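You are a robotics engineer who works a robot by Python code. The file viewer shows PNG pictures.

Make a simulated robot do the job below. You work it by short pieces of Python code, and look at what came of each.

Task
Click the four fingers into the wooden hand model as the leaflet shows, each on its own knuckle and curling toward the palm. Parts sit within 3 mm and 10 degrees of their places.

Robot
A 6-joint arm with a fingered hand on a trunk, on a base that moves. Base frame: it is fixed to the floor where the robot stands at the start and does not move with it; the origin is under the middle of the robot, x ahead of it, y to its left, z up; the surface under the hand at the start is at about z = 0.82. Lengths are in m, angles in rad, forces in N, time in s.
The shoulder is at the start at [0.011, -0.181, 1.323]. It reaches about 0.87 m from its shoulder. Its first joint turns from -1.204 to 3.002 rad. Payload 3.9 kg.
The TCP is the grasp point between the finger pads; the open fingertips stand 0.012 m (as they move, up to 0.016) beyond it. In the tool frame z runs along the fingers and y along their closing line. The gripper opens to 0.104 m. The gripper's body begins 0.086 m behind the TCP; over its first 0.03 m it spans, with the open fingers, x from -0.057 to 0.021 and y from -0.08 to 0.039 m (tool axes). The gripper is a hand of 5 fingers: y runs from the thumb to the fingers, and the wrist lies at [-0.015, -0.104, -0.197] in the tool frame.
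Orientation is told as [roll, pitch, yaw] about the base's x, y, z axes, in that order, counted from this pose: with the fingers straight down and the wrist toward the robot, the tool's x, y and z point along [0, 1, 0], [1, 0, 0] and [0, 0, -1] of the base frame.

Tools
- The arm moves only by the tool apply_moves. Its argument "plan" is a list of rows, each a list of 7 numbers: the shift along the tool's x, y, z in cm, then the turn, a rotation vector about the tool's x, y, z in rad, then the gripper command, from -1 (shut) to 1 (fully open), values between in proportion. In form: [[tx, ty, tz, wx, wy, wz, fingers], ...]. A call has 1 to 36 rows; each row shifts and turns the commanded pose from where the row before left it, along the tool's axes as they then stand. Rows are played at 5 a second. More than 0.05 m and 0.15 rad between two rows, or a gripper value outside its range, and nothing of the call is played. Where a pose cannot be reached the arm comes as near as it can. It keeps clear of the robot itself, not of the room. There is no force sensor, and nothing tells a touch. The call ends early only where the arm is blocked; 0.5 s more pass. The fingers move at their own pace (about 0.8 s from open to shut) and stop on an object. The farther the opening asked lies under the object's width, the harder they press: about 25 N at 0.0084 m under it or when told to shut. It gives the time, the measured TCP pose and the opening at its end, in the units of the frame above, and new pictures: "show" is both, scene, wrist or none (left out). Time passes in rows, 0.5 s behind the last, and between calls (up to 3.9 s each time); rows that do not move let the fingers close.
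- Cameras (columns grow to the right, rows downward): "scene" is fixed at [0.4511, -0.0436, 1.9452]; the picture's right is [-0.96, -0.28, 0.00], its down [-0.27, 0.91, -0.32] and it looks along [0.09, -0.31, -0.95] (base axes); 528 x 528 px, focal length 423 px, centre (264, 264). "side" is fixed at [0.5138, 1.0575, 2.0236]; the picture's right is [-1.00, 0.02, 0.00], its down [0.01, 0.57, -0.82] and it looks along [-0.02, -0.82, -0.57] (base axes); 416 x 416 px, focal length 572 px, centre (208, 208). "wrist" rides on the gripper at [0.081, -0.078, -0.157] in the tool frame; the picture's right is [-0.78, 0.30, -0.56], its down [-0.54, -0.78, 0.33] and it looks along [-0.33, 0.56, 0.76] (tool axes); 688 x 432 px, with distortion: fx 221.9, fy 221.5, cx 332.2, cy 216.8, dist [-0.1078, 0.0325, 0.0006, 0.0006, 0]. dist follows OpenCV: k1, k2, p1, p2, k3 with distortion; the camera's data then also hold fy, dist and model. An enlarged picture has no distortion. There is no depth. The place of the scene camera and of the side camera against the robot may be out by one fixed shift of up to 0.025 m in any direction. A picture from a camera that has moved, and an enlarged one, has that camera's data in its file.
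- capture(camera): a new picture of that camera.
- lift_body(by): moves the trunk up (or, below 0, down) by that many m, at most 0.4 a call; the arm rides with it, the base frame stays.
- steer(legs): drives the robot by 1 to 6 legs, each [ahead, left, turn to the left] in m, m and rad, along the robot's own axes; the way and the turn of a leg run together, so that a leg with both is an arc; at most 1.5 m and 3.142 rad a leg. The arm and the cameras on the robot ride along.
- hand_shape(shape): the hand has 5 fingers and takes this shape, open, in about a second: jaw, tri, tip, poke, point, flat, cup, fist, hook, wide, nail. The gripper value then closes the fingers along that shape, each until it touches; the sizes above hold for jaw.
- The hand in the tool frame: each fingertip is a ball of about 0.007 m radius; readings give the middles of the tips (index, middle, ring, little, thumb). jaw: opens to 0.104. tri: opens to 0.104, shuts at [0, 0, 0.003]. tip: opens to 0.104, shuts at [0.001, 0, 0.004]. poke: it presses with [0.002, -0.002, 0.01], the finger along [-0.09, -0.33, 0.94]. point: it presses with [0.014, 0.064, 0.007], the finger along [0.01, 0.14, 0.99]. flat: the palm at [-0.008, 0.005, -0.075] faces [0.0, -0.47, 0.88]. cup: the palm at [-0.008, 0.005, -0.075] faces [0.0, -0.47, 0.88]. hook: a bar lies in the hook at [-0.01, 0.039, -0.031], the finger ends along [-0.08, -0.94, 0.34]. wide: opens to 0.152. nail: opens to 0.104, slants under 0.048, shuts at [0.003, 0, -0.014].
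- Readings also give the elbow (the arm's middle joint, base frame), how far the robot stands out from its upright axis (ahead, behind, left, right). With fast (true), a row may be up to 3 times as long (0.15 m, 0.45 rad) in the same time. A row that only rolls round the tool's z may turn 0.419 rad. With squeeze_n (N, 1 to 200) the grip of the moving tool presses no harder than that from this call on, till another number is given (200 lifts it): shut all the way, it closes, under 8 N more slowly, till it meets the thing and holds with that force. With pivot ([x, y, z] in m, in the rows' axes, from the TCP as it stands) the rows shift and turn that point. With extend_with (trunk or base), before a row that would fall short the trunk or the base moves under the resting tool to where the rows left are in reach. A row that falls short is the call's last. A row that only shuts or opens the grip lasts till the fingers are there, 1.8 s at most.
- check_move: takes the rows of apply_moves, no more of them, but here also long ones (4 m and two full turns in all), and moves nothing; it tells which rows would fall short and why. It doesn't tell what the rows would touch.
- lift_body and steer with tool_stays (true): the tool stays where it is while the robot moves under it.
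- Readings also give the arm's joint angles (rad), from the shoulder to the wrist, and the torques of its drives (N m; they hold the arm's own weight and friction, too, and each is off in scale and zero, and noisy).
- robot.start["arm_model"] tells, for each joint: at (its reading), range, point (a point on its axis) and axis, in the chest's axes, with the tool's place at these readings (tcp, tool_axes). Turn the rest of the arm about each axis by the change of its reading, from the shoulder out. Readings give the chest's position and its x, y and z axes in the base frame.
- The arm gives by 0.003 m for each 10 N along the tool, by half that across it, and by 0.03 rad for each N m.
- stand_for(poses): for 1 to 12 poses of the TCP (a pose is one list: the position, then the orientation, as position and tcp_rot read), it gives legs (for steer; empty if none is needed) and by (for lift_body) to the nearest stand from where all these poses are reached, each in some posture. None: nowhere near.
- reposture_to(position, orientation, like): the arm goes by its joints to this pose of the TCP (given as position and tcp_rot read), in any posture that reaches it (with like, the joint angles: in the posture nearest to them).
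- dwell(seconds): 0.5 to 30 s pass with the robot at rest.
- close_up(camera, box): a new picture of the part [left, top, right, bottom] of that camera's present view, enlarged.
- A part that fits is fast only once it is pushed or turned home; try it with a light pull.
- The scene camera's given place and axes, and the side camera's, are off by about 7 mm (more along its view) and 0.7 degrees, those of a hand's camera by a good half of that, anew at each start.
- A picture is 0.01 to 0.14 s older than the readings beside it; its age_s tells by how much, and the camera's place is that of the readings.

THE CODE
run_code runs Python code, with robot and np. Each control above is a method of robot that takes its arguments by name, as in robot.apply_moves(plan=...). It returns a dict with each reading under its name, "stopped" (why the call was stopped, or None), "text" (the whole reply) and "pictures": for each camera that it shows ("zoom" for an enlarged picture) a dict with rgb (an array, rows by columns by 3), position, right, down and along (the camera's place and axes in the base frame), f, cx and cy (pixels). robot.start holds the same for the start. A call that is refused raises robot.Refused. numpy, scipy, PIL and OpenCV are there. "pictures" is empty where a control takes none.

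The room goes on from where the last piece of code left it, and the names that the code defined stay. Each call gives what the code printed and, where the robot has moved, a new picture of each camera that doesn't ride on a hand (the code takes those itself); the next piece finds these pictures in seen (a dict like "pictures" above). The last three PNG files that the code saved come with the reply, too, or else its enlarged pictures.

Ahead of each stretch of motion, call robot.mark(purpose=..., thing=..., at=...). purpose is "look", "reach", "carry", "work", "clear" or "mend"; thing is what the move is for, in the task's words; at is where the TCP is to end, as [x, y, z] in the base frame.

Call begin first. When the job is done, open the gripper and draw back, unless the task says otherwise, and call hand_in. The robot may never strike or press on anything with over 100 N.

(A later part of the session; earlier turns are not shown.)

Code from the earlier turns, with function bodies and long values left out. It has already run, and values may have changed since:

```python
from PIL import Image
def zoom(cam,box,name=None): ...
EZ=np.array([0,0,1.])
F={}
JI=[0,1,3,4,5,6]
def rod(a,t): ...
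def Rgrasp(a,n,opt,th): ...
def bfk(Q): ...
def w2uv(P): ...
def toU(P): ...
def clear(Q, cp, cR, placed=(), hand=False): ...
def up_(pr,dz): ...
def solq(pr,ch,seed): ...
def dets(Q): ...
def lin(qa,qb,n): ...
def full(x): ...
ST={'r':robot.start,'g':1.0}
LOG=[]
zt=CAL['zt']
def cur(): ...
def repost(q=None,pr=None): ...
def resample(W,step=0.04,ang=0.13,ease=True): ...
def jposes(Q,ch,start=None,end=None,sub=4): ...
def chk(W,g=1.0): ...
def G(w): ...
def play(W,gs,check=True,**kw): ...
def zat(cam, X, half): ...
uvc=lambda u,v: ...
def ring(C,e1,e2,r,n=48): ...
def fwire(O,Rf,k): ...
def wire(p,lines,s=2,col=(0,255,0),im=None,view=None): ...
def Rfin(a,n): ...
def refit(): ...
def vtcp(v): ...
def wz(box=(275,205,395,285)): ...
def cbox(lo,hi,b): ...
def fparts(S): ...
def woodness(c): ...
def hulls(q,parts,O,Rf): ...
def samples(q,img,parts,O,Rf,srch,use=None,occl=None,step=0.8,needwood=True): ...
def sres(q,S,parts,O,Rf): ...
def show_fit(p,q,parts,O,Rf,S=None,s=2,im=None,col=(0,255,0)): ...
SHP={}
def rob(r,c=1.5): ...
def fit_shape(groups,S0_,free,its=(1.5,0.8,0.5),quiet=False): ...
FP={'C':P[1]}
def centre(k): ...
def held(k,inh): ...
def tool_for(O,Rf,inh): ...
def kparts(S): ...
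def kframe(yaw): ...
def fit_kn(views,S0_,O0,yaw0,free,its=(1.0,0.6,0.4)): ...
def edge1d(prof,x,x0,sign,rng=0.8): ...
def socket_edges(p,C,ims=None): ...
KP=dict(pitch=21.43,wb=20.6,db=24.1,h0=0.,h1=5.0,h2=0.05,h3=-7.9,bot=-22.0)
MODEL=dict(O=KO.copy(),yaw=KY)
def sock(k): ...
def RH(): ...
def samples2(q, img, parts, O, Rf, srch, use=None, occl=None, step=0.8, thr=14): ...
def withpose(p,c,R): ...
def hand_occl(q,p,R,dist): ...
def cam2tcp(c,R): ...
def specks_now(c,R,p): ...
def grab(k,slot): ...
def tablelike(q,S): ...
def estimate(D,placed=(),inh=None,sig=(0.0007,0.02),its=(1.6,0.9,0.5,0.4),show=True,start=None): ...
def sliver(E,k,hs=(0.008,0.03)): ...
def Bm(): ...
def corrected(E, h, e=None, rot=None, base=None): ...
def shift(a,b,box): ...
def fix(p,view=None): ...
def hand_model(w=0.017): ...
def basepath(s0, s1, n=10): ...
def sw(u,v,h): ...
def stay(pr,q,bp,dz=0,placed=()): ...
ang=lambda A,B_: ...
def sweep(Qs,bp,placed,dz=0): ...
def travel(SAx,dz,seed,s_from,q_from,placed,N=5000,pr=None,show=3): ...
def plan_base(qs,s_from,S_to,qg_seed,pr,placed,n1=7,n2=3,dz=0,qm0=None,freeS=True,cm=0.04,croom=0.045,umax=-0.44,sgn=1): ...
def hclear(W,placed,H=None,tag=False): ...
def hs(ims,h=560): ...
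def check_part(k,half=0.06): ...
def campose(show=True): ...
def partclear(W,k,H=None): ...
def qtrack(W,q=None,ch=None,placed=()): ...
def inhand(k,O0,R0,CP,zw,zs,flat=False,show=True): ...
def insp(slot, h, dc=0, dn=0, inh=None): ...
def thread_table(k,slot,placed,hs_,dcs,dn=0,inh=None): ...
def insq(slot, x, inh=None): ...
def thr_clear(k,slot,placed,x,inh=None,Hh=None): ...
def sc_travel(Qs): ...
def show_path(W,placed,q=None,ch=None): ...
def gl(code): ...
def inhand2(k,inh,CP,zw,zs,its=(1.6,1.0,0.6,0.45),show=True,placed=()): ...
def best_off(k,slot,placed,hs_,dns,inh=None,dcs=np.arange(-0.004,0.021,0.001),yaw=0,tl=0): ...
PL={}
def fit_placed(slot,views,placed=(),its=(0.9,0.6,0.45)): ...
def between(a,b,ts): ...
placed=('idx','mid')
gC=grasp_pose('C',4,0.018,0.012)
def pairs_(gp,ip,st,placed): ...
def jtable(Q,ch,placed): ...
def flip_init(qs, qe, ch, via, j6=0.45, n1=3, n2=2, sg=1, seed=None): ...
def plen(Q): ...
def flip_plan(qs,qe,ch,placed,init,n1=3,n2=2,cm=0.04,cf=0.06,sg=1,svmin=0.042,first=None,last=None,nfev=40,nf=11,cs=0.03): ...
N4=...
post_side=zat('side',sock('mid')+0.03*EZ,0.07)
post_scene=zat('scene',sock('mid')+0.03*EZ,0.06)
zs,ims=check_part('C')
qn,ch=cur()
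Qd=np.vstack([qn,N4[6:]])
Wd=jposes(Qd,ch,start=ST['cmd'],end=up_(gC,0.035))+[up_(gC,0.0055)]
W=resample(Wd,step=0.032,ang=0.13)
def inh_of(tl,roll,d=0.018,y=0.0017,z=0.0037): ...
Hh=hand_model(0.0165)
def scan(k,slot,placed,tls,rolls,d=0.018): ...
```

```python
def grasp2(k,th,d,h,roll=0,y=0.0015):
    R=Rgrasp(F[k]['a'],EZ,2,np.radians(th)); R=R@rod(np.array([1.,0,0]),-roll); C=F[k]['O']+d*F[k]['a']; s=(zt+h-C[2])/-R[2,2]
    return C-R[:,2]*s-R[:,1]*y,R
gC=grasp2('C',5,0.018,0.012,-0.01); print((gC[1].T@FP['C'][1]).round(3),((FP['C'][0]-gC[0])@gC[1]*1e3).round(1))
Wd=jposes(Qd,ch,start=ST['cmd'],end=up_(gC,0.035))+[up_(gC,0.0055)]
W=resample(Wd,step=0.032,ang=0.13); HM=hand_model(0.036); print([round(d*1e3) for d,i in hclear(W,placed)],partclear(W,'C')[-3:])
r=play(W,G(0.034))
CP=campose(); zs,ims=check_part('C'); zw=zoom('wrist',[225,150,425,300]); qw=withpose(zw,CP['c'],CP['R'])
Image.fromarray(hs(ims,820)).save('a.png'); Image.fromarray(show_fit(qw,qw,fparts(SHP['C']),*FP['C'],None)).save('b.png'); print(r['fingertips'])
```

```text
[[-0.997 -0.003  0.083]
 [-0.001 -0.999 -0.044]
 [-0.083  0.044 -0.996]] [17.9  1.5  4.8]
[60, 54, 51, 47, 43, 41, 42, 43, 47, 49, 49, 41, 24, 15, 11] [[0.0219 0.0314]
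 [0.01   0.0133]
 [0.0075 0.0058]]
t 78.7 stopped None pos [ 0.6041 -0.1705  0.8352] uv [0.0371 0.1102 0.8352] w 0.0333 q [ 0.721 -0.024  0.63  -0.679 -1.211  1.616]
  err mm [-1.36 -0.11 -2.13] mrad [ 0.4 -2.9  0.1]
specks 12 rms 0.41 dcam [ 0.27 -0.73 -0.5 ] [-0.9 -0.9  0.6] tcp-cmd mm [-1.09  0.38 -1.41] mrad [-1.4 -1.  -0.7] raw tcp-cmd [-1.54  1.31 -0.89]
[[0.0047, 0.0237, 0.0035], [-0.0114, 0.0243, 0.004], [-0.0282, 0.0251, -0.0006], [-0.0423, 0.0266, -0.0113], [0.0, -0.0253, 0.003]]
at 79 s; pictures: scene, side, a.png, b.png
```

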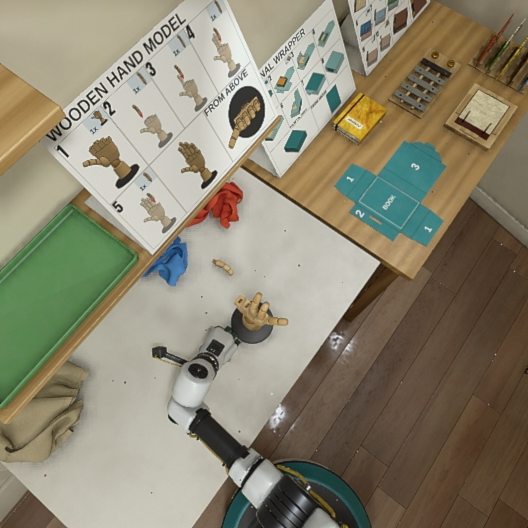

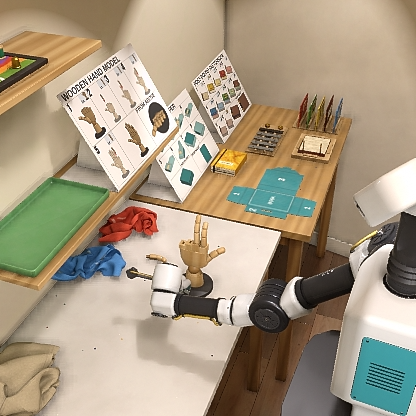

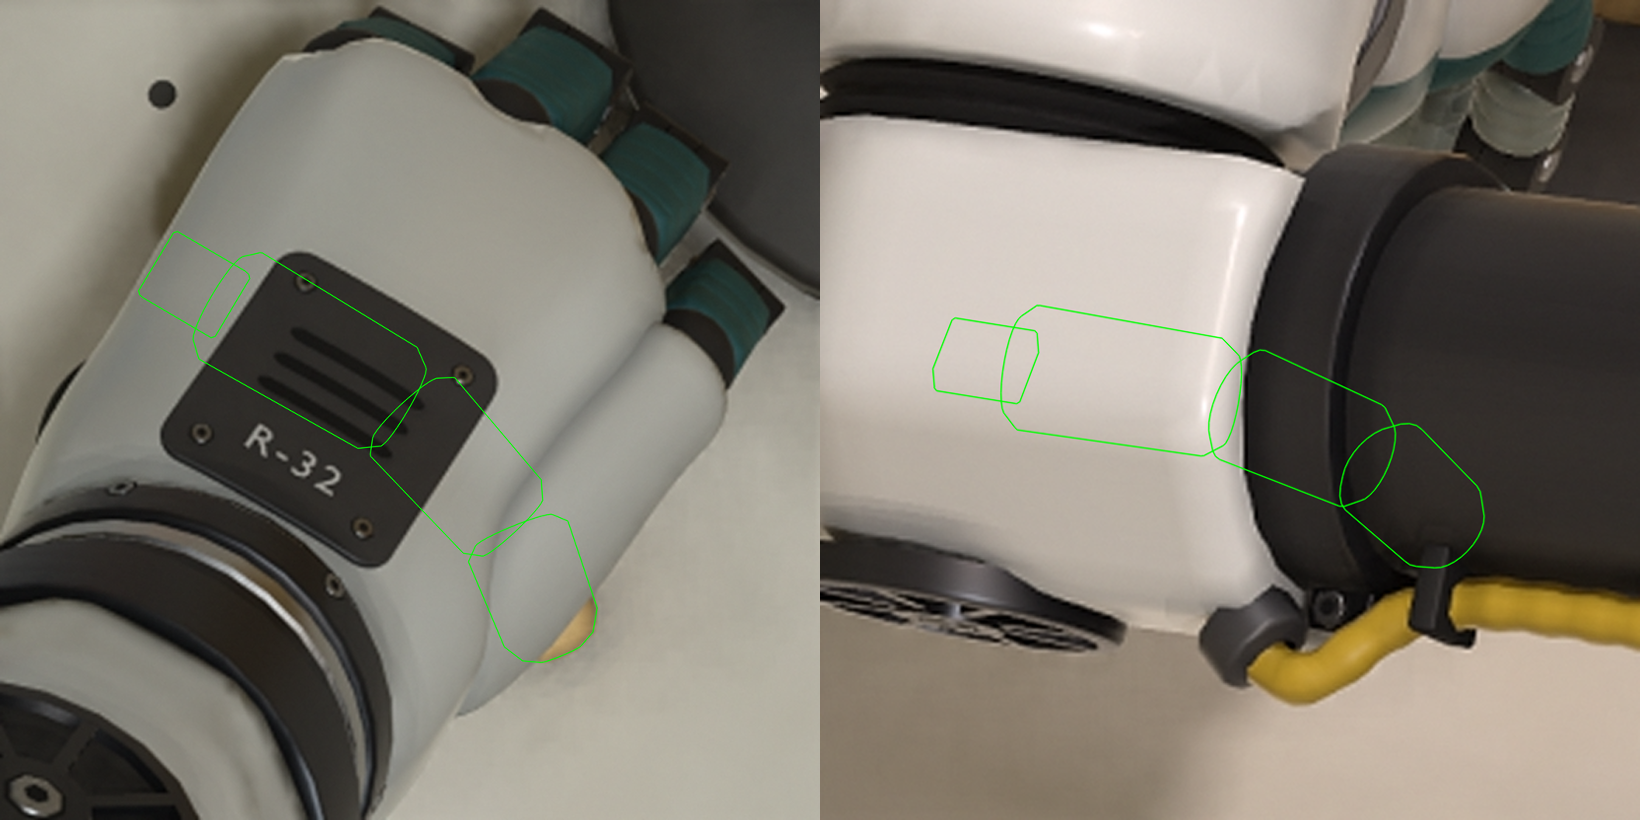

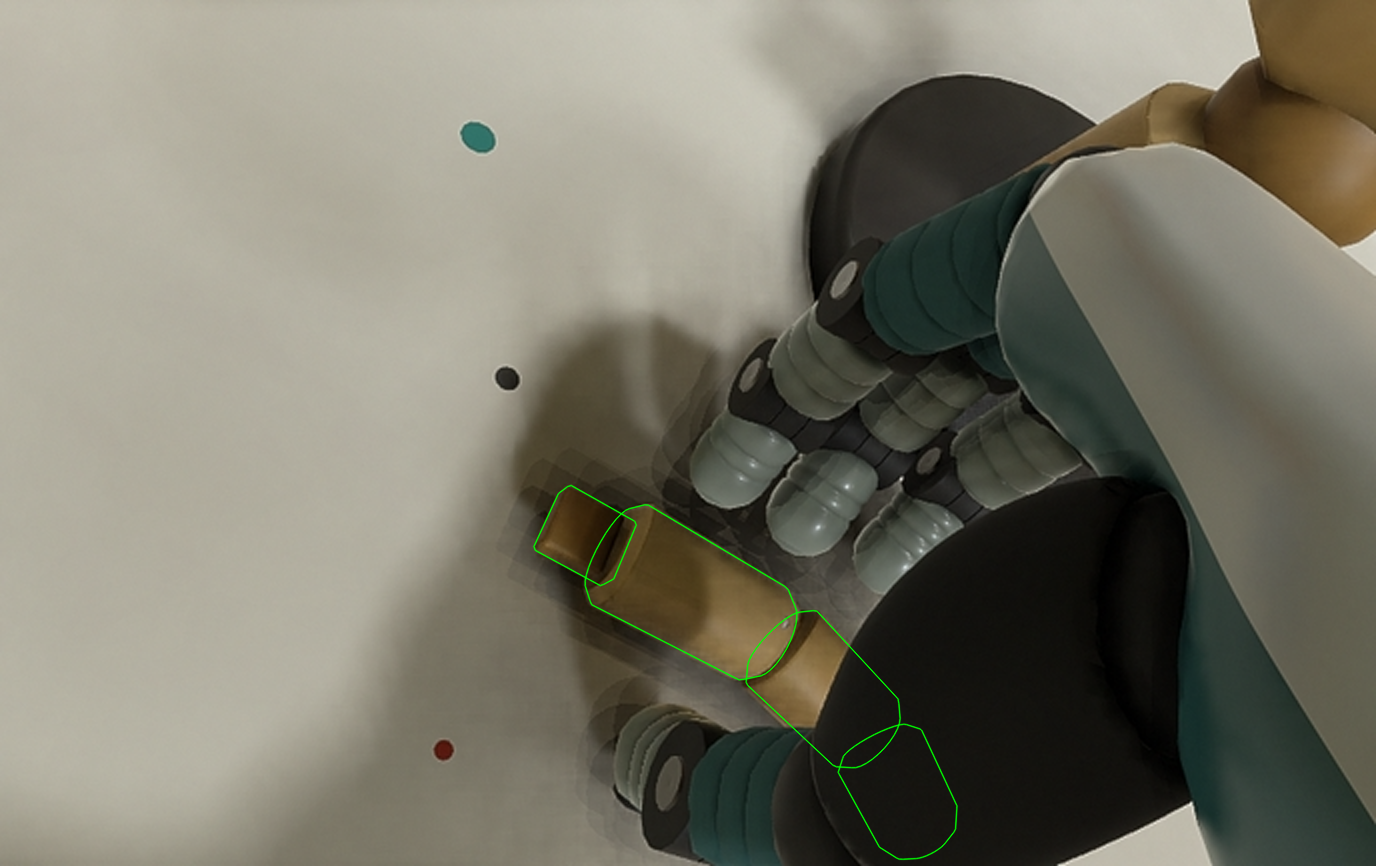

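```python
g1=(gC[0]+np.array([0.0012,-0.0004,0.0007]),gC[1])
r=play([g1,g1,g1,g1],[G(0.031),G(0.024),G(0.018),G(0.009)],squeeze_n=10)
print(r['fingertips'],r['joint torques'])
CP=campose(); zw=zoom('wrist',[255,185,375,280]); zs=[zat('scene',FP['C'][0]+FP['C'][1]@centre('C')[2],0.04)]
print('in hand if unmoved',((FP['C'][0]-CP['t'])@CP['Rt']*1e3).round(2),'tcp z',CP['t'][2]-zt)
inhC,PC=inhand('C',FP['C'][0],FP['C'][1],CP,zw,zs,flat=True)
```

```text
t 80.7 stopped None pos [ 0.6053 -0.1702  0.8325] uv [0.0381 0.111  0.8325] w 0.0202 q [ 0.731 -0.024  0.597 -0.684 -1.196  1.632]
  err mm [-1.36  0.59 -0.03] mrad [-2.5 -2.2 -0.9]
[[0.0059, 0.016, 0.0026], [-0.0117, 0.016, 0.0029], [-0.0276, 0.0126, -0.0002], [-0.0435, 0.0146, -0.0115], [0.0012, -0.0111, 0.0007]] [18.13, -0.13, 0.77, 8.17, -1.58, 0.06, 0.07]
specks 12 rms 0.47 dcam [ 0.74 -1.28 -0.65] [ 0.7 -0.7 -0. ] tcp-cmd mm [-1.33  0.06 -0.38] mrad [-1.6 -0.2 -0.2] raw tcp-cmd [-2.18  1.22  0.37]
in hand if unmoved [17.95  1.15  5.13] tcp z 0.012331561325853113
n [[63, 0]] mad 0.059 sd [0.11 0.1  0.2 ] [28.4  7.   4.9] {}
O [ 0.623  -0.1767  0.8286] in hand [18.17  1.74  5.13]
[[-0.996 -0.037  0.081]
 [ 0.033 -0.998 -0.052]
 [-0.083  0.049 -0.995]]
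at 81 s; pictures: scene, side, b.png, a.png
```

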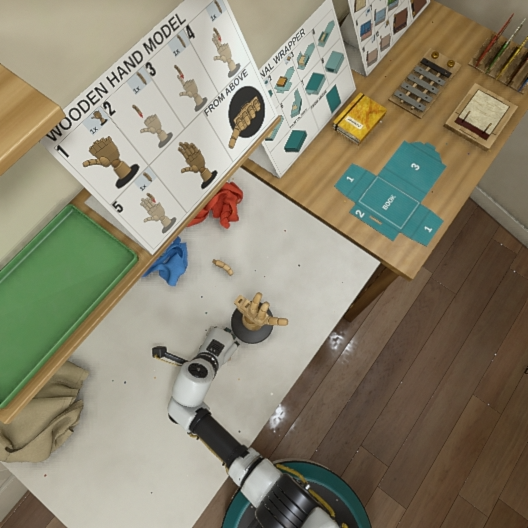

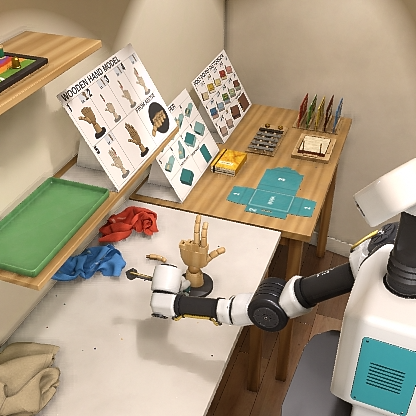

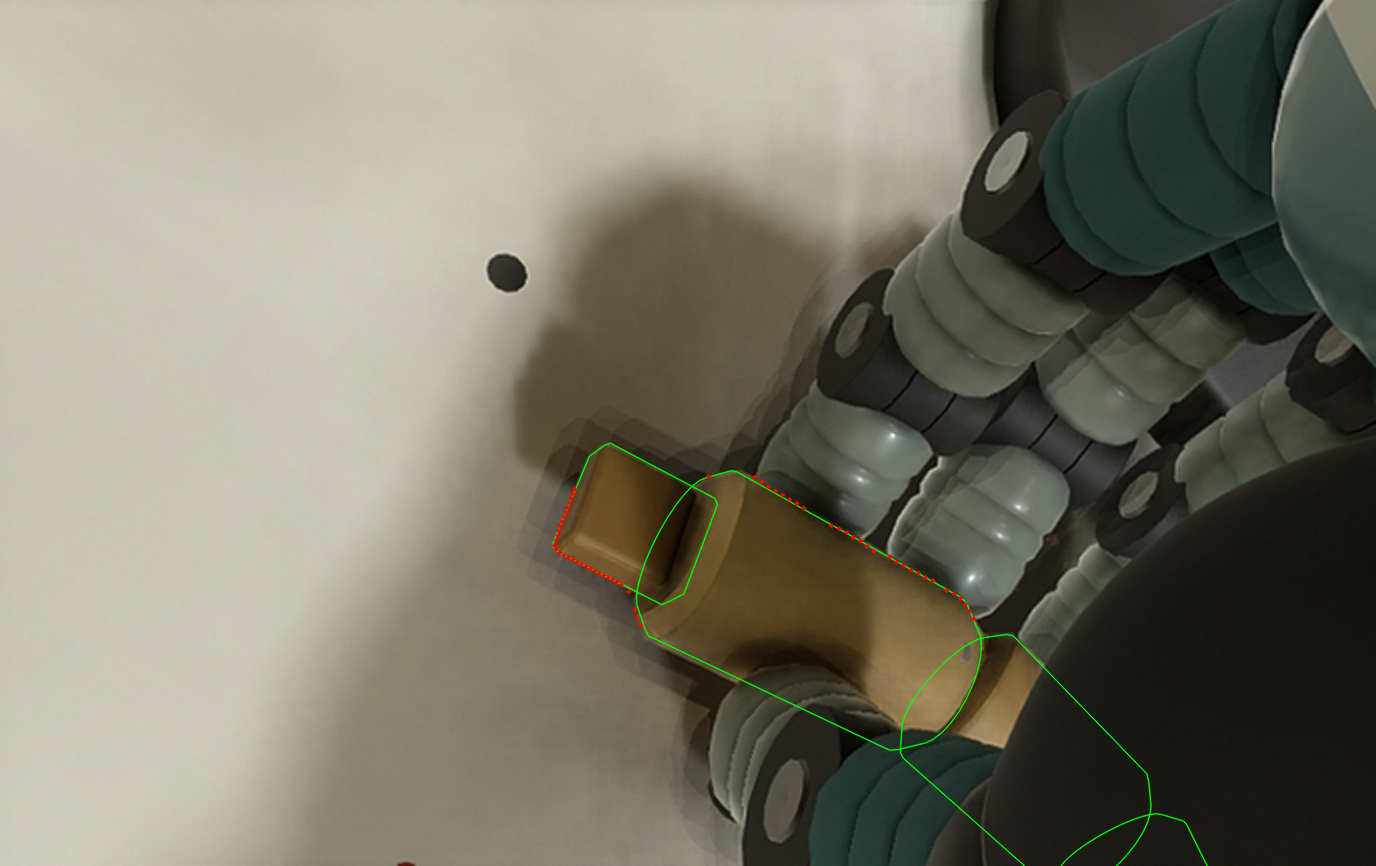

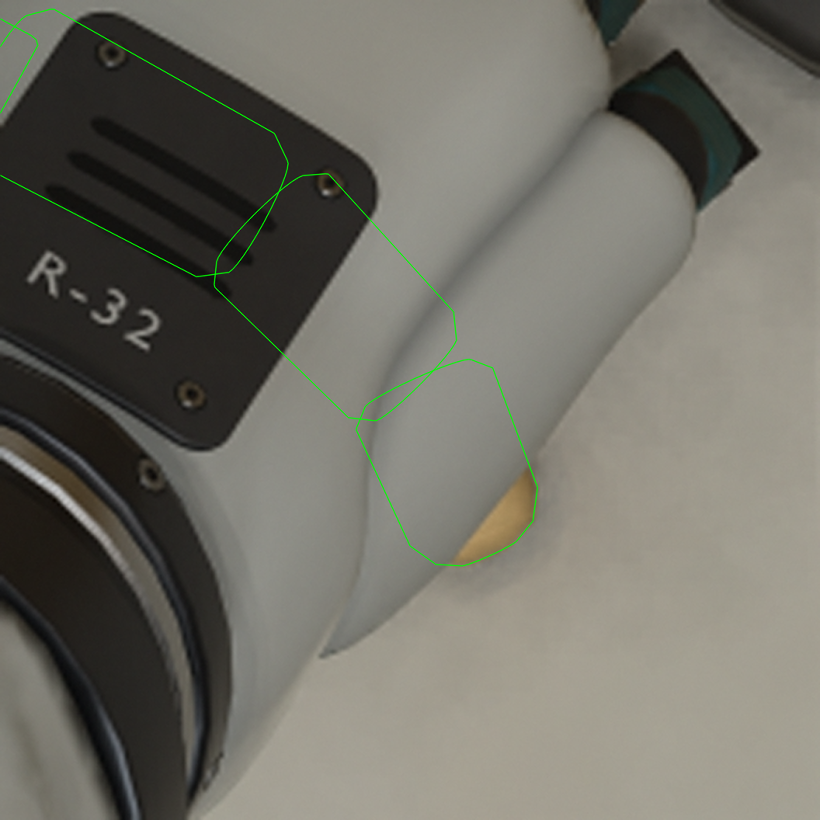

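```python
INH=inhC
best_off('C','ring',placed,np.arange(0.085,0.0,-0.005),(0,-0.004,-0.008,-0.012,-0.016,-0.02),dcs=np.arange(-0.004,0.026,0.001))
thread_table('C','ring',placed,[0.016,0.012,0.008,0.004,0,-0.005,-0.011],[-0.003,0,0.003,0.006])
```

```text
dn        0       -4       -8      -12      -16      -20
 85  15.5@ 1  16.6@ 5  18.5@ 9  21.2@25  24.5@22  26.7@20
 80  11.4@ 5  13.1@ 8  15.7@12  19.0@23  22.6@21  23.4@20
 75   8.0@ 8  10.6@12  14.1@24  17.6@21  19.9@21  20.2@20
 70   5.9@25   9.5@24  13.1@21  15.3@21  16.8@21  17.4@20
 65   5.4@23   9.0@20  11.5@20  12.8@20  14.0@20  14.3@19
 60   5.1@19   7.2@19   9.0@19  10.3@19  11.5@19  11.7@18
 55   3.9@17   5.3@18   7.3@18   8.5@18   9.7@18  10.1@18
 50   3.3@16   4.5@16   6.6@17   7.8@17   8.9@17   9.4@17
 45   3.3@14   4.9@15   6.1@16   8.0@16   9.0@16   9.1@15
 40   4.0@12   5.3@13   6.7@13   8.4@14   9.3@14   7.9@14
 35   4.8@ 9   6.5@10   7.7@11   8.9@12   8.5@13   6.4@13
 30   4.6@ 8   6.5@ 8   8.1@ 9   8.3@11   7.6@13   5.8@12
 25   4.6@ 6   6.2@ 6   7.3@ 7   7.6@10   7.5@11   5.5@11
 20   4.4@ 5   7.0@ 4   7.9@ 6   8.3@ 8   7.6@ 9   5.7@ 9
 15   4.3@ 5   7.5@ 4   9.5@ 4   9.5@ 6   8.8@ 8   6.3@ 6
 10   4.3@ 5   8.1@ 3   9.8@ 3  10.2@ 4   9.3@ 4   6.7@ 3
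  5   4.1@ 3   6.6@ 1   8.1@ 2   8.8@ 2   9.3@ 3   6.6@ 2
dc [-3.  0.  3.  6.]
[[ 16.    0.7   3.4   5.8   3.6   3.9]
 [ 12.    1.6   4.5   5.8   3.6   3.9]
 [  8.    1.6   4.5   5.7   3.5   3.9]
 [  4.    1.6   4.5   3.7   1.3   3.9]
 [  0.    1.6   4.5   2.4  -0.2   3.9]
 [ -5.    1.6   3.7   1.1  -1.5  -0.2]
 [-11.    1.6   2.1  -0.5  -3.2  -6.2]]
at 81 s; pictures: none, as the robot has not moved
```

```python
HM=np.vstack([hand_model(0.0165)[:-1],np.repeat(held('C',INH)[::2],3,0),hand_model(0.0165)[-1:]])
qn,ch=cur(); lift=up_(ST['cmd'],0.035); ql,s=solq(lift,ch,qn)
topC=insq('ring',(0.098,0.010,-0.014,0,0)); qt,s=solq(topC,ch,full([0.4,0.8,0.9,-0.9,1.2,0])); print(qt[JI],s,hclear([topC],placed))
outs=[]
for qa_,qb_ in ((N4[5],N4[4]),(full([0.45,0.25,1.6,0.1,-0.8,0.3]),full([0.25,0.35,1.55,-0.1,0.3,-0.2])),(full([0.6,0.15,1.3,-0.4,-0.8,0.8]),full([0.4,0.35,1.35,-0.6,0.4,0.2]))):
    ini=np.vstack([lin(ql,qa_,4)[1:],lin(qb_,qt,5)[:-1]])
    N5,Q5,c=flip_plan(ql,qt,ch,placed,ini,n1=2,n2=3,sg=-1,first=[0.03,0.03],last=[0.03,0.028,0.025],cf=0.06,nfev=50,nf=7,cs=0.034); print(c,plen(Q5)); outs.append((c,N5,Q5))
c,N5,Q5=min(outs,key=lambda o:o[0]); jtable(Q5,ch,placed)
```

```text
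[ 0.3535  0.7947  1.0475 -0.8678  1.0152  0.066 ] 0.6271892799007559 [(np.float64(0.028133947931418737), np.int64(211))]
0.014355568785980316 (np.float64(0.381), np.float64(3.66), np.float64(4.85))
0.014065453113516358 (np.float64(0.392), np.float64(3.31), np.float64(4.13))
0.014641279614962917 (np.float64(0.408), np.float64(3.12), np.float64(3.61))
[[ 0.713 -0.021  0.75  -0.648 -1.3    1.54   0.04   0.111  0.867  0.085  0.023 -0.996  0.034  0.035  0.032 -0.075]
 [ 0.705  0.001  0.917 -0.574 -1.322  1.337  0.055  0.106  0.912  0.11   0.045 -0.993  0.034  0.07   0.038 -0.092]
 [ 0.698  0.022  1.084 -0.499 -1.344  1.133  0.066  0.103  0.959  0.139  0.052 -0.989  0.034  0.064  0.04  -0.108]
 [ 0.662  0.078  1.25  -0.376 -1.306  0.967  0.072  0.09   0.995  0.218  0.063 -0.974  0.033  0.051  0.04  -0.123]
 [ 0.626  0.133  1.416 -0.253 -1.268  0.801  0.075  0.081  1.038  0.304  0.054 -0.951  0.035  0.049  0.052 -0.134]
 [ 0.531  0.187  1.566 -0.188 -1.11   0.708  0.074  0.073  1.067  0.451  0.004 -0.893  0.031  0.048  0.055 -0.132]
 [ 0.435  0.24   1.717 -0.122 -0.952  0.615  0.065  0.076  1.104  0.593 -0.034 -0.805  0.035  0.066  0.06  -0.125]
 [ 0.398  0.278  1.684 -0.147 -0.762  0.564  0.071  0.06   1.109  0.663 -0.113 -0.74   0.043  0.064  0.059 -0.11 ]
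 [ 0.36   0.316  1.651 -0.173 -0.572  0.513  0.073  0.048  1.115  0.728 -0.177 -0.662  0.051  0.065  0.061 -0.087]
 [ 0.323  0.354  1.619 -0.198 -0.382  0.462  0.072  0.042  1.121  0.789 -0.222 -0.574  0.059  0.068  0.066 -0.059]
 [ 0.285  0.392  1.586 -0.223 -0.192  0.411  0.068  0.04   1.126  0.844 -0.245 -0.478  0.068  0.074  0.067 -0.027]
 [ 0.248  0.43   1.554 -0.249 -0.002  0.36   0.061  0.043  1.13   0.893 -0.242 -0.379  0.076  0.082  0.063  0.007]
 [ 0.21   0.467  1.521 -0.274  0.188  0.309  0.05   0.049  1.131  0.936 -0.214 -0.281  0.084  0.092  0.06   0.042]
 [ 0.209  0.522  1.471 -0.355  0.294  0.314  0.046  0.041  1.135  0.947 -0.22  -0.234  0.098  0.097  0.052  0.059]
 [ 0.209  0.577  1.421 -0.437  0.399  0.318  0.041  0.035  1.135  0.957 -0.211 -0.199  0.107  0.1    0.045  0.073]
 [ 0.219  0.631  1.373 -0.509  0.498  0.305  0.038  0.027  1.139  0.967 -0.197 -0.164  0.115  0.104  0.043  0.084]
 [ 0.23   0.685  1.325 -0.582  0.598  0.293  0.033  0.02   1.14   0.974 -0.174 -0.142  0.122  0.108  0.041  0.091]
 [ 0.256  0.722  1.261 -0.655  0.704  0.255  0.031  0.013  1.138  0.982 -0.148 -0.118  0.127  0.109  0.04   0.091]
 [ 0.282  0.759  1.198 -0.729  0.81   0.217  0.027  0.005  1.134  0.987 -0.115 -0.108  0.131  0.11   0.039  0.087]
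 [ 0.318  0.777  1.123 -0.799  0.913  0.141  0.025 -0.003  1.126  0.992 -0.085 -0.09   0.133  0.108  0.036  0.083]
 [ 0.354  0.795  1.048 -0.868  1.015  0.066  0.021 -0.012  1.118  0.995 -0.047 -0.083  0.136  0.107  0.028  0.078]]
at 81 s; pictures: none, as the robot has not moved
```

```python
c,N5,Q5=outs[0]; jtable(Q5,ch,placed)
```

```text
[[ 0.713 -0.021  0.75  -0.648 -1.3    1.54   0.04   0.111  0.867  0.085  0.023 -0.996  0.034  0.035  0.032 -0.075]
 [ 0.699  0.015  0.914 -0.477 -1.317  1.279  0.051  0.113  0.896  0.078  0.12  -0.99   0.034  0.063  0.042 -0.091]
 [ 0.686  0.05   1.077 -0.306 -1.333  1.019  0.062  0.119  0.93   0.08   0.188 -0.979  0.035  0.073  0.045 -0.106]
 [ 0.625  0.117  1.248 -0.109 -1.3    0.827  0.063  0.115  0.951  0.132  0.239 -0.962  0.032  0.068  0.039 -0.123]
 [ 0.565  0.183  1.42   0.088 -1.267  0.635  0.062  0.118  0.981  0.19   0.266 -0.945  0.035  0.062  0.045 -0.138]
 [ 0.435  0.219  1.586  0.154 -1.108  0.519  0.054  0.12   0.995  0.326  0.218 -0.92   0.03   0.062  0.048 -0.136]
 [ 0.306  0.254  1.752  0.22  -0.949  0.403  0.04   0.131  1.017  0.465  0.182 -0.867  0.034  0.065  0.06  -0.126]
 [ 0.265  0.256  1.734  0.188 -0.755  0.317  0.047  0.122  1.022  0.57   0.101 -0.815  0.034  0.064  0.059 -0.117]
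 [ 0.225  0.259  1.716  0.156 -0.562  0.231  0.05   0.114  1.028  0.668  0.022 -0.743  0.034  0.064  0.059 -0.1  ]
 [ 0.184  0.262  1.698  0.124 -0.369  0.145  0.049  0.109  1.036  0.757 -0.051 -0.651  0.034  0.065  0.06  -0.073]
 [ 0.144  0.264  1.68   0.092 -0.175  0.059  0.044  0.107  1.046  0.834 -0.114 -0.54   0.034  0.068  0.061 -0.04 ]
 [ 0.103  0.267  1.662  0.06   0.018 -0.027  0.034  0.107  1.056  0.896 -0.164 -0.412  0.034  0.075  0.06  -0.   ]
 [ 0.062  0.269  1.644  0.029  0.211 -0.114  0.019  0.111  1.067  0.942 -0.198 -0.27   0.035  0.088  0.063  0.041]
 [ 0.071  0.341  1.593 -0.109  0.291 -0.045  0.018  0.096  1.078  0.951 -0.218 -0.218  0.052  0.093  0.056  0.062]
 [ 0.079  0.412  1.543 -0.246  0.371  0.023  0.017  0.086  1.086  0.96  -0.216 -0.176  0.07   0.097  0.057  0.078]
 [ 0.096  0.494  1.494 -0.353  0.453  0.066  0.017  0.074  1.098  0.97  -0.203 -0.134  0.089  0.103  0.057  0.088]
 [ 0.113  0.576  1.445 -0.46   0.535  0.109  0.015  0.062  1.106  0.978 -0.178 -0.11   0.105  0.107  0.048  0.094]
 [ 0.156  0.65   1.367 -0.561  0.643  0.128  0.018  0.047  1.115  0.986 -0.146 -0.083  0.117  0.109  0.04   0.097]
 [ 0.199  0.723  1.288 -0.661  0.751  0.146  0.017  0.029  1.12   0.99  -0.111 -0.083  0.127  0.112  0.032  0.092]
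 [ 0.276  0.759  1.168 -0.765  0.883  0.106  0.021  0.01   1.12   0.994 -0.081 -0.071  0.131  0.108  0.028  0.086]
 [ 0.354  0.795  1.048 -0.868  1.015  0.066  0.021 -0.012  1.118  0.995 -0.047 -0.083  0.136  0.107  0.028  0.078]]
at 81 s; pictures: none, as the robot has not moved
```

```python
Wd=[up_(ST['cmd'],0.006),up_(ST['cmd'],0.02)]+jposes(N5[:4],ch,start=lift)
W=[Wd[0]]+resample(Wd,step=0.03,ang=0.13); T=show_path(W,placed)
robot.mark(purpose='carry',thing='ring finger',at=[float(x) for x in insp('ring',-0.0107)[0]])
r=play(W,G(0.009)); print(r['fingertips'])
CP=campose(); zw=zoom('wrist',[255,185,375,280]); Oh=CP['t']+CP['Rt']@INH[0]; Rh=CP['Rt']@INH[1]
zs=[zat(c_,Oh+Rh@centre('C')[1],0.055) for c_ in ('scene','side')]
inhC2=inhand2('C',INH,CP,zw,zs)
qn,ch=cur(); jtable(lin(qn,N5[4],7),ch,placed)
```

```text
u v z | q | self room(arm) model(arm) sv | model(hand) room(hand)
[[ 0.04   0.111  0.839  0.735 -0.018  0.61  -0.67  -1.206  1.615  0.039  0.079  0.107 -0.06   0.016  0.006]
 [ 0.04   0.111  0.852  0.721 -0.019  0.683 -0.658 -1.253  1.577  0.036  0.074  0.113 -0.068  0.022  0.02 ]
 [ 0.044  0.114  0.877  0.711 -0.018  0.794 -0.616 -1.305  1.465  0.033  0.076  0.115 -0.08   0.038  0.045]
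 [ 0.053  0.119  0.896  0.709 -0.006  0.886 -0.53  -1.316  1.305  0.034  0.075  0.114 -0.088  0.049  0.064]
 [ 0.058  0.12   0.914  0.701  0.018  0.98  -0.424 -1.326  1.156  0.034  0.068  0.106 -0.097  0.048  0.081]
 [ 0.062  0.119  0.93   0.687  0.049  1.074 -0.309 -1.333  1.022  0.035  0.077  0.097 -0.106  0.045  0.072]
 [ 0.064  0.118  0.944  0.665  0.084  1.167 -0.194 -1.331  0.903  0.035  0.087  0.09  -0.115  0.043  0.068]
 [ 0.064  0.117  0.958  0.636  0.12   1.259 -0.085 -1.32   0.798  0.035  0.098  0.084 -0.123  0.042  0.066]
 [ 0.064  0.117  0.971  0.599  0.156  1.348  0.014 -1.296  0.704  0.035  0.109  0.079 -0.131  0.042  0.064]
 [ 0.061  0.118  0.983  0.555  0.188  1.437  0.1   -1.258  0.621  0.035  0.12   0.077 -0.139  0.046  0.061]
 [ 0.058  0.12   0.993  0.502  0.216  1.524  0.167 -1.204  0.549  0.035  0.132  0.078 -0.142  0.048  0.061]
 [ 0.053  0.123  1.003  0.439  0.237  1.609  0.21  -1.13   0.488  0.035  0.145  0.083 -0.136  0.051  0.06 ]
 [ 0.046  0.127  1.011  0.369  0.25   1.689  0.226 -1.039  0.438  0.035  0.158  0.09  -0.13   0.055  0.063]
 [ 0.042  0.13   1.016  0.324  0.253  1.735  0.221 -0.976  0.414  0.034  0.166  0.095 -0.127  0.059  0.065]
 [ 0.04   0.131  1.017  0.306  0.254  1.752  0.22  -0.948  0.403  0.034  0.169  0.097 -0.126  0.06   0.065]]
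t 84.1 stopped None pos [ 0.6127 -0.1521  1.0184] uv [0.0382 0.1305 1.0184] w 0.0189 q [ 0.311  0.237  1.758  0.202 -0.963  0.396]
  err mm [-1.59  0.1   0.94] mrad [-0.7  4.2  1.4]
[[0.006, 0.0146, 0.0028], [-0.0109, 0.0158, 0.0026], [-0.027, 0.0129, 0.0015], [-0.0435, 0.0146, -0.0115], [0.0012, -0.0118, 0.0005]]
specks 7 rms 0.42 dcam [-0.07 -0.42  0.96] [ 0.5 -0.6  1.7] tcp-cmd mm [-1.25  0.54 -0.01] mrad [-0.9  2.9 -0.7] raw tcp-cmd [-1.46  0.74 -0.97]
n [120, 33, 40] in hand [18.15  1.57  5.28] aux [ 0.04 -0.1  -0.    0.2  -0.18  0.17] sd rot [29.9  8.5  5. ]
[[-0.997 -0.03   0.064]
 [ 0.032 -0.999  0.027]
 [-0.063 -0.029 -0.998]]
[[ 0.311  0.237  1.758  0.202 -0.963  0.396  0.039  0.135  1.02   0.462  0.177 -0.869  0.03   0.067  0.065 -0.127]
 [ 0.27   0.242  1.739  0.173 -0.767  0.311  0.046  0.125  1.024  0.568  0.097 -0.817  0.03   0.062  0.063 -0.118]
 [ 0.228  0.248  1.72   0.144 -0.572  0.226  0.049  0.117  1.03   0.667  0.019 -0.745  0.031  0.063  0.062 -0.101]
 [ 0.187  0.253  1.701  0.115 -0.376  0.141  0.048  0.111  1.038  0.757 -0.054 -0.652  0.032  0.063  0.062 -0.075]
 [ 0.145  0.259  1.682  0.086 -0.18   0.056  0.043  0.108  1.047  0.834 -0.116 -0.54   0.032  0.07   0.062 -0.04 ]
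 [ 0.104  0.264  1.663  0.058  0.016 -0.029  0.033  0.108  1.057  0.896 -0.165 -0.411  0.033  0.076  0.06  -0.001]
 [ 0.062  0.269  1.644  0.029  0.211 -0.114  0.018  0.111  1.068  0.943 -0.198 -0.27   0.035  0.09   0.062  0.041]]
at 84 s; pictures: scene, side, b.png, a.png
```

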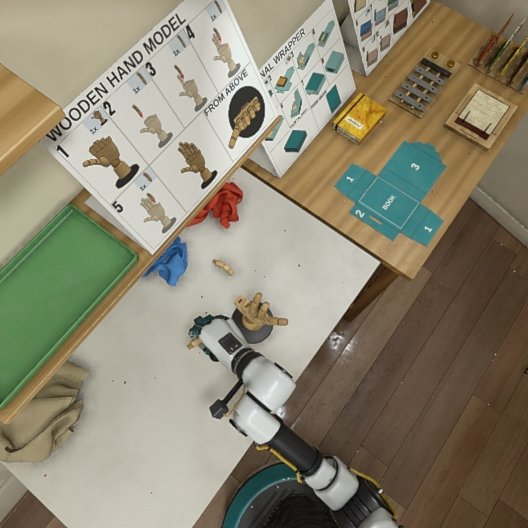

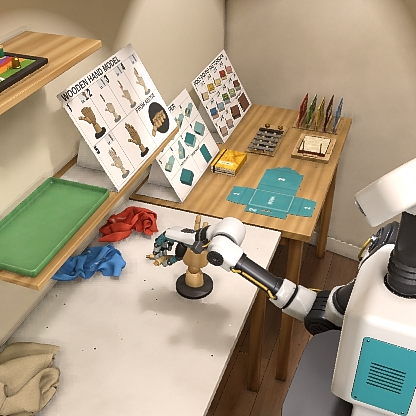

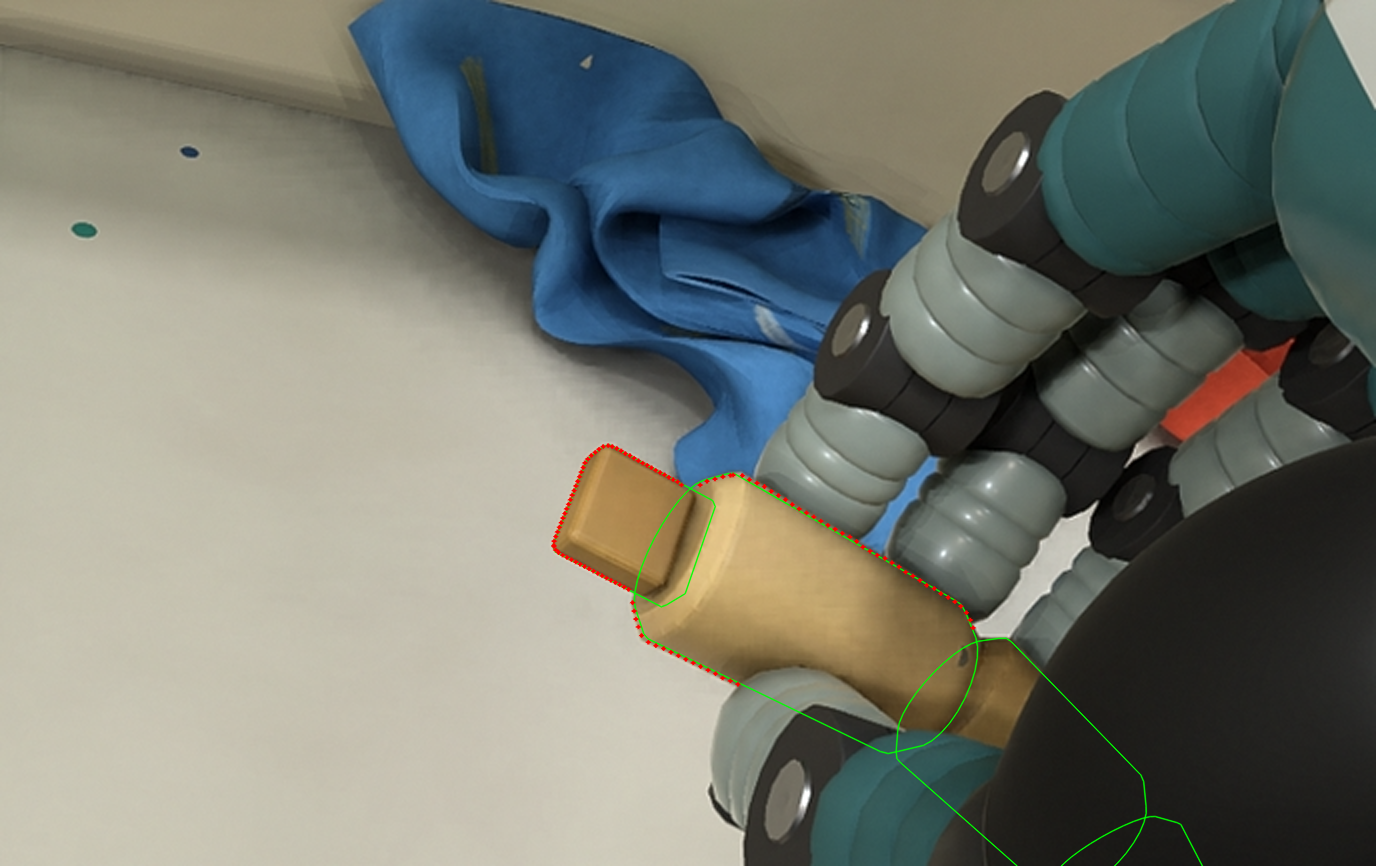

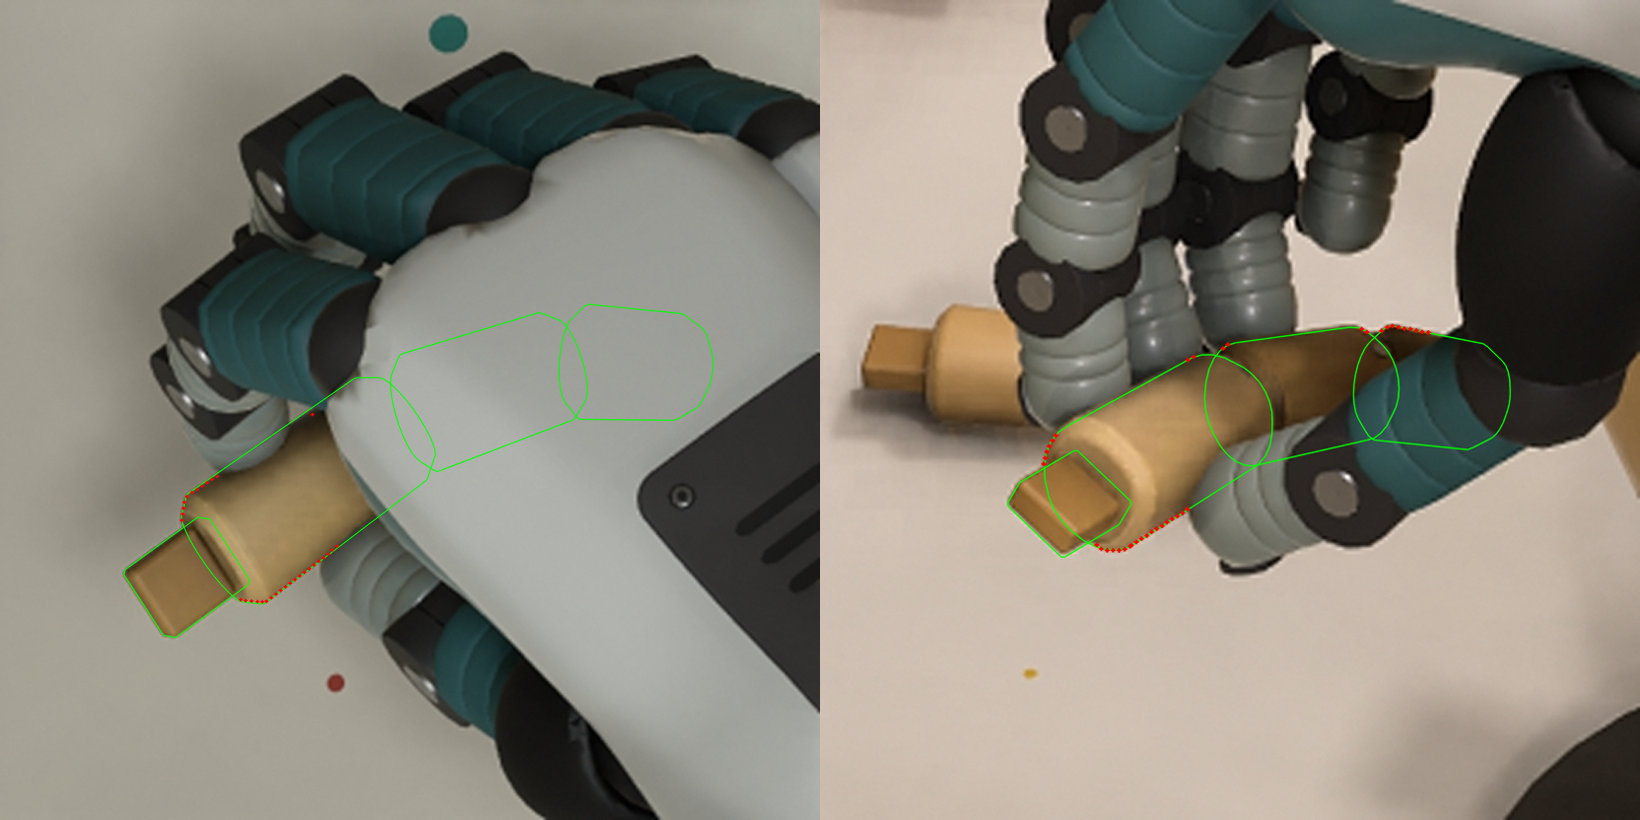

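```python
INH=inhC2; qf=(N5[4]*0.7+N5[5]*0.3); jtable(lin(qn,qf,7)[3:],ch,placed)
r=repost(qf); print(r['fingertips'])
CP=campose(); zw=zoom('wrist',[255,185,375,280]); Oh=CP['t']+CP['Rt']@INH[0]; Rh=CP['Rt']@INH[1]
zs=[zat(c_,Oh+Rh@centre('C')[1],0.055) for c_ in ('scene','side')]
inhC3=inhand2('C',INH,CP,zw,zs)
```

```text
[[ 0.189  0.275  1.686  0.074 -0.352  0.162  0.048  0.098  1.042  0.763 -0.093 -0.64   0.037  0.066  0.056 -0.069]
 [ 0.149  0.287  1.662  0.032 -0.148  0.084  0.043  0.094  1.053  0.839 -0.157 -0.521  0.04   0.068  0.053 -0.032]
 [ 0.108  0.3    1.637 -0.011  0.056  0.006  0.032  0.095  1.064  0.902 -0.198 -0.385  0.042  0.076  0.052  0.011]
 [ 0.067  0.312  1.613 -0.054  0.259 -0.073  0.017  0.101  1.075  0.948 -0.213 -0.237  0.045  0.093  0.057  0.054]]
Traceback (most recent call last):
  File "code127", line 2, in <module>
    r=repost(qf); print(r['fingertips'])
  File "code30", line 21, in repost
    r=robot.reposture_to(position=[float(x) for x in pr[0]],orientation=[float(x) for x in rpy_of(pr[1])],like=[float(x) for x in q]); report(r,pr); return r
Refused: it found no way there; nothing moved
at 84 s; pictures: scene, side
```

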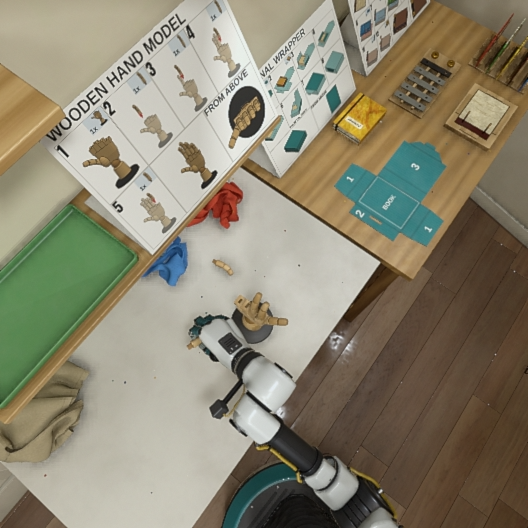

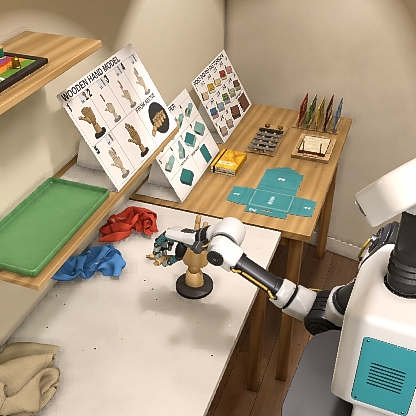

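```python
for l in LOG:
    print(l['time'],np.array(l['joint angles'])[JI],w2uv(np.array(l['position']))[0].round(3),l['width'],l['robot x, y, heading'])
```

```text
3.3 [ 0.066  2.059  2.288 -1.66   0.833 -2.243] [-0.206  0.173  1.183] 0.1036 [0.1927, 0.3667, -0.418]
8.0 [ 0.103  1.065  2.046 -1.787  1.494  0.274] [-0.159  0.18   1.064] 0.1037 [0.1927, 0.3665, -0.418]
13.2 [ 0.271  0.48   1.417 -2.124  1.342  2.344] [-0.087  0.218  0.898] 0.0366 [0.1927, 0.3665, -0.418]
14.8 [ 0.211  0.426  1.328 -2.176  1.194  2.21 ] [-0.089  0.217  0.836] 0.0366 [0.1927, 0.3665, -0.418]
17.3 [ 0.101  0.565  1.391 -2.096  1.058  2.349] [-0.108  0.163  0.835] 0.0366 [0.1927, 0.3665, -0.418]
19.4 [ 0.105  0.565  1.395 -2.094  1.059  2.351] [-0.107  0.164  0.841] 0.0142 [0.1927, 0.3665, -0.418]
20.6 [ 0.106  0.555  1.377 -2.101  1.056  2.34 ] [-0.106  0.163  0.833] 0.0316 [0.1927, 0.3665, -0.418]
21.9 [ 0.11   0.553  1.368 -2.101  1.054  2.334] [-0.106  0.164  0.832] 0.0205 [0.1927, 0.3665, -0.418]
23.3 [ 0.122  0.62   1.499 -2.094  1.136  2.461] [-0.105  0.165  0.88 ] 0.0201 [0.1927, 0.3665, -0.418]
27.5 [ 0.065  0.787  1.122 -0.621  1.004 -0.269] [-0.034 -0.002  1.031] 0.0166 [0.1927, 0.3665, -0.418]
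28.5 [ 0.066  0.77   1.096 -0.637  1.025 -0.3  ] [-0.036  0.     1.019] 0.0166 [0.1927, 0.3665, -0.418]
29.4 [ 0.075  0.771  1.086 -0.641  1.031 -0.298] [-0.036 -0.001  1.019] 0.0146 [0.1927, 0.3665, -0.418]
30.9 [ 0.075  0.768  1.08  -0.641  1.035 -0.304] [-0.037 -0.001  1.016] 0.0145 [0.1927, 0.3665, -0.418]
32.1 [ 0.077  0.763  1.077 -0.644  1.035 -0.307] [-0.035 -0.001  1.015] 0.0145 [0.1927, 0.3665, -0.418]
33.7 [ 0.096  0.744  1.033 -0.656  1.063 -0.328] [-0.035 -0.001  1.008] 0.0145 [0.1927, 0.3666, -0.418]
34.3 [ 0.098  0.738  1.03  -0.656  1.063 -0.333] [-0.035  0.     1.006] 0.0148 [0.1927, 0.3665, -0.418]
35.4 [ 0.084  0.75   1.052 -0.653  1.049 -0.319] [-0.036 -0.     1.008] 0.0149 [0.1927, 0.3665, -0.418]
40.1 [-0.131  1.021  0.948 -1.274  1.714 -0.072] [-0.281 -0.017  0.88 ] 0.034 [0.1927, 0.3665, -0.418]
45.1 [-0.136  1.025  0.953 -1.269  1.71  -0.07 ] [ 0.022 -0.116  0.88 ] 0.034 [0.0244, -0.1322, 0.558]
47.4 [-0.236  1.131  0.99  -1.95   1.765 -0.058] [ 0.042 -0.305  0.837] 0.034 [0.0244, -0.132, 0.558]
49.2 [-0.23   1.119  0.976 -1.962  1.761 -0.07 ] [ 0.041 -0.306  0.832] 0.0186 [0.0244, -0.132, 0.558]
52.1 [-0.103  1.025  0.853 -1.178  1.703  0.101] [ 0.044 -0.121  0.886] 0.0167 [0.0244, -0.132, 0.558]
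52.1 [-0.103  1.025  0.853 -1.178  1.703  0.101] [ 0.044 -0.121  0.886] 0.0167 [0.0244, -0.132, 0.558]
55.4 [-0.101  1.025  0.848 -1.182  1.707  0.098] [-0.285 -0.044  0.887] 0.0165 [0.1875, 0.3656, -0.438]
59.4 [ 0.374  0.757  0.887 -0.89   1.229 -0.126] [ 0.002 -0.011  1.07 ] 0.0165 [0.1875, 0.3656, -0.438]
61.5 [ 0.284  0.73   0.906 -0.843  1.201 -0.199] [-0.015  0.001  1.031] 0.0161 [0.1874, 0.3656, -0.438]
62.5 [ 0.267  0.716  0.906 -0.799  1.182 -0.241] [-0.015 -0.001  1.028] 0.0168 [0.1874, 0.3656, -0.438]
63.2 [ 0.271  0.719  0.909 -0.819  1.176 -0.234] [-0.014 -0.001  1.026] 0.0168 [0.1874, 0.3656, -0.438]
64.4 [ 0.276  0.717  0.894 -0.829  1.182 -0.244] [-0.014 -0.002  1.023] 0.0166 [0.1874, 0.3657, -0.438]
66.0 [ 0.272  0.703  0.883 -0.833  1.173 -0.269] [-0.015 -0.001  1.014] 0.0162 [0.1874, 0.3656, -0.438]
66.8 [ 0.264  0.71   0.901 -0.833  1.164 -0.258] [-0.014 -0.002  1.015] 0.0162 [0.1874, 0.3656, -0.438]
71.7 [-0.094  0.274  1.714  0.079  0.225 -0.407] [-0.028  0.107  1.017] 0.0387 [0.1874, 0.3657, -0.438]
75.1 [ 0.323  0.253  1.772  0.225 -1.051  0.18 ] [0.028 0.123 1.01 ] 0.0387 [0.1874, 0.3656, -0.438]
78.7 [ 0.721 -0.024  0.63  -0.679 -1.211  1.616] [0.037 0.11  0.835] 0.0333 [0.1874, 0.3657, -0.438]
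80.7 [ 0.731 -0.024  0.597 -0.684 -1.196  1.632] [0.038 0.111 0.832] 0.0202 [0.1874, 0.3656, -0.438]
84.1 [ 0.311  0.237  1.758  0.202 -0.963  0.396] [0.038 0.131 1.018] 0.0189 [0.1874, 0.3657, -0.438]
at 84 s; pictures: none, as the robot has not moved
```

```python
qn,ch=cur(); rng=np.random.default_rng(2); Nn=4000
Qf=np.tile(qf,(Nn,1)); Qf[:,JI]+=rng.normal(size=(Nn,6))*[0.2,0.12,0.2,0.35,0.15,0.4]; Qf[:,5]=np.abs(Qf[:,5])+0.05
w_=np.full((Nn,3),9.)
for t_ in np.linspace(0.15,1,8):
    Qx=qn+(Qf-qn)*t_; w_=np.minimum(w_,np.column_stack(clear(Qx,np.tile(ch[0],(Nn,1)),np.tile(ch[1],(Nn,1,1)),placed,True)))
d,sv=dets(Qf); tf=toU(ch[0]+bfk(Qf)[0]@ch[1].T); cost=np.linalg.norm(tf-w2uv(topC[0])[0],axis=1)+np.linalg.norm(tf-w2uv(ST['cmd'][0])[0],axis=1)+0.1*(np.linalg.norm(Qf-qn,axis=1)+np.linalg.norm(Qf-qt,axis=1))
ok=(sv*np.sign(d)>0.055)&(w_[:,0]>0.031)&(w_[:,1]>0.066)&(w_[:,2]>0.064); print(ok.sum())
idx=np.where(ok)[0]; idx=idx[np.argsort(cost[idx])][:14]; print(np.column_stack([cost[idx],Qf[idx][:,JI],tf[idx],w_[idx],sv[idx]]).round(3))
```

```text
10
[[ 0.916 -0.22   0.326  2.093 -0.208  0.555 -0.67  -0.123  0.195  1.226  0.032  0.068  0.067  0.08 ]
 [ 0.918 -0.2    0.316  2.092 -0.42   0.575 -0.083 -0.125  0.238  1.223  0.031  0.069  0.069  0.087]
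 [ 0.94  -0.045  0.463  2.124 -0.172  0.446 -0.09  -0.101  0.204  1.296  0.037  0.067  0.071  0.056]
 [ 1.064  0.097  0.292  2.158 -0.225  0.405 -0.404 -0.107  0.199  1.365  0.031  0.067  0.082  0.063]
 [ 1.074  0.183  0.448  1.998 -0.782  0.752  0.347 -0.105  0.288  1.327  0.037  0.071  0.072  0.103]
 [ 1.122  0.319  0.679  1.912 -0.294  0.584 -0.535 -0.078  0.163  1.429  0.046  0.068  0.066  0.066]
 [ 1.247  0.267  0.446  2.168 -0.259  0.548 -0.154 -0.151  0.23   1.451  0.038  0.073  0.085  0.061]
 [ 1.254  0.475  0.293  1.948 -0.804  0.595 -0.287 -0.089  0.253  1.468  0.033  0.069  0.084  0.096]
 [ 1.279  0.262  0.493  2.142 -0.238  0.714 -0.199 -0.174  0.24   1.45   0.039  0.074  0.085  0.067]
 [ 1.434  0.505  0.274  2.14  -0.219  0.51  -0.635 -0.177  0.202  1.539  0.032  0.073  0.1    0.074]]
at 84 s; pictures: none, as the robot has not moved
```

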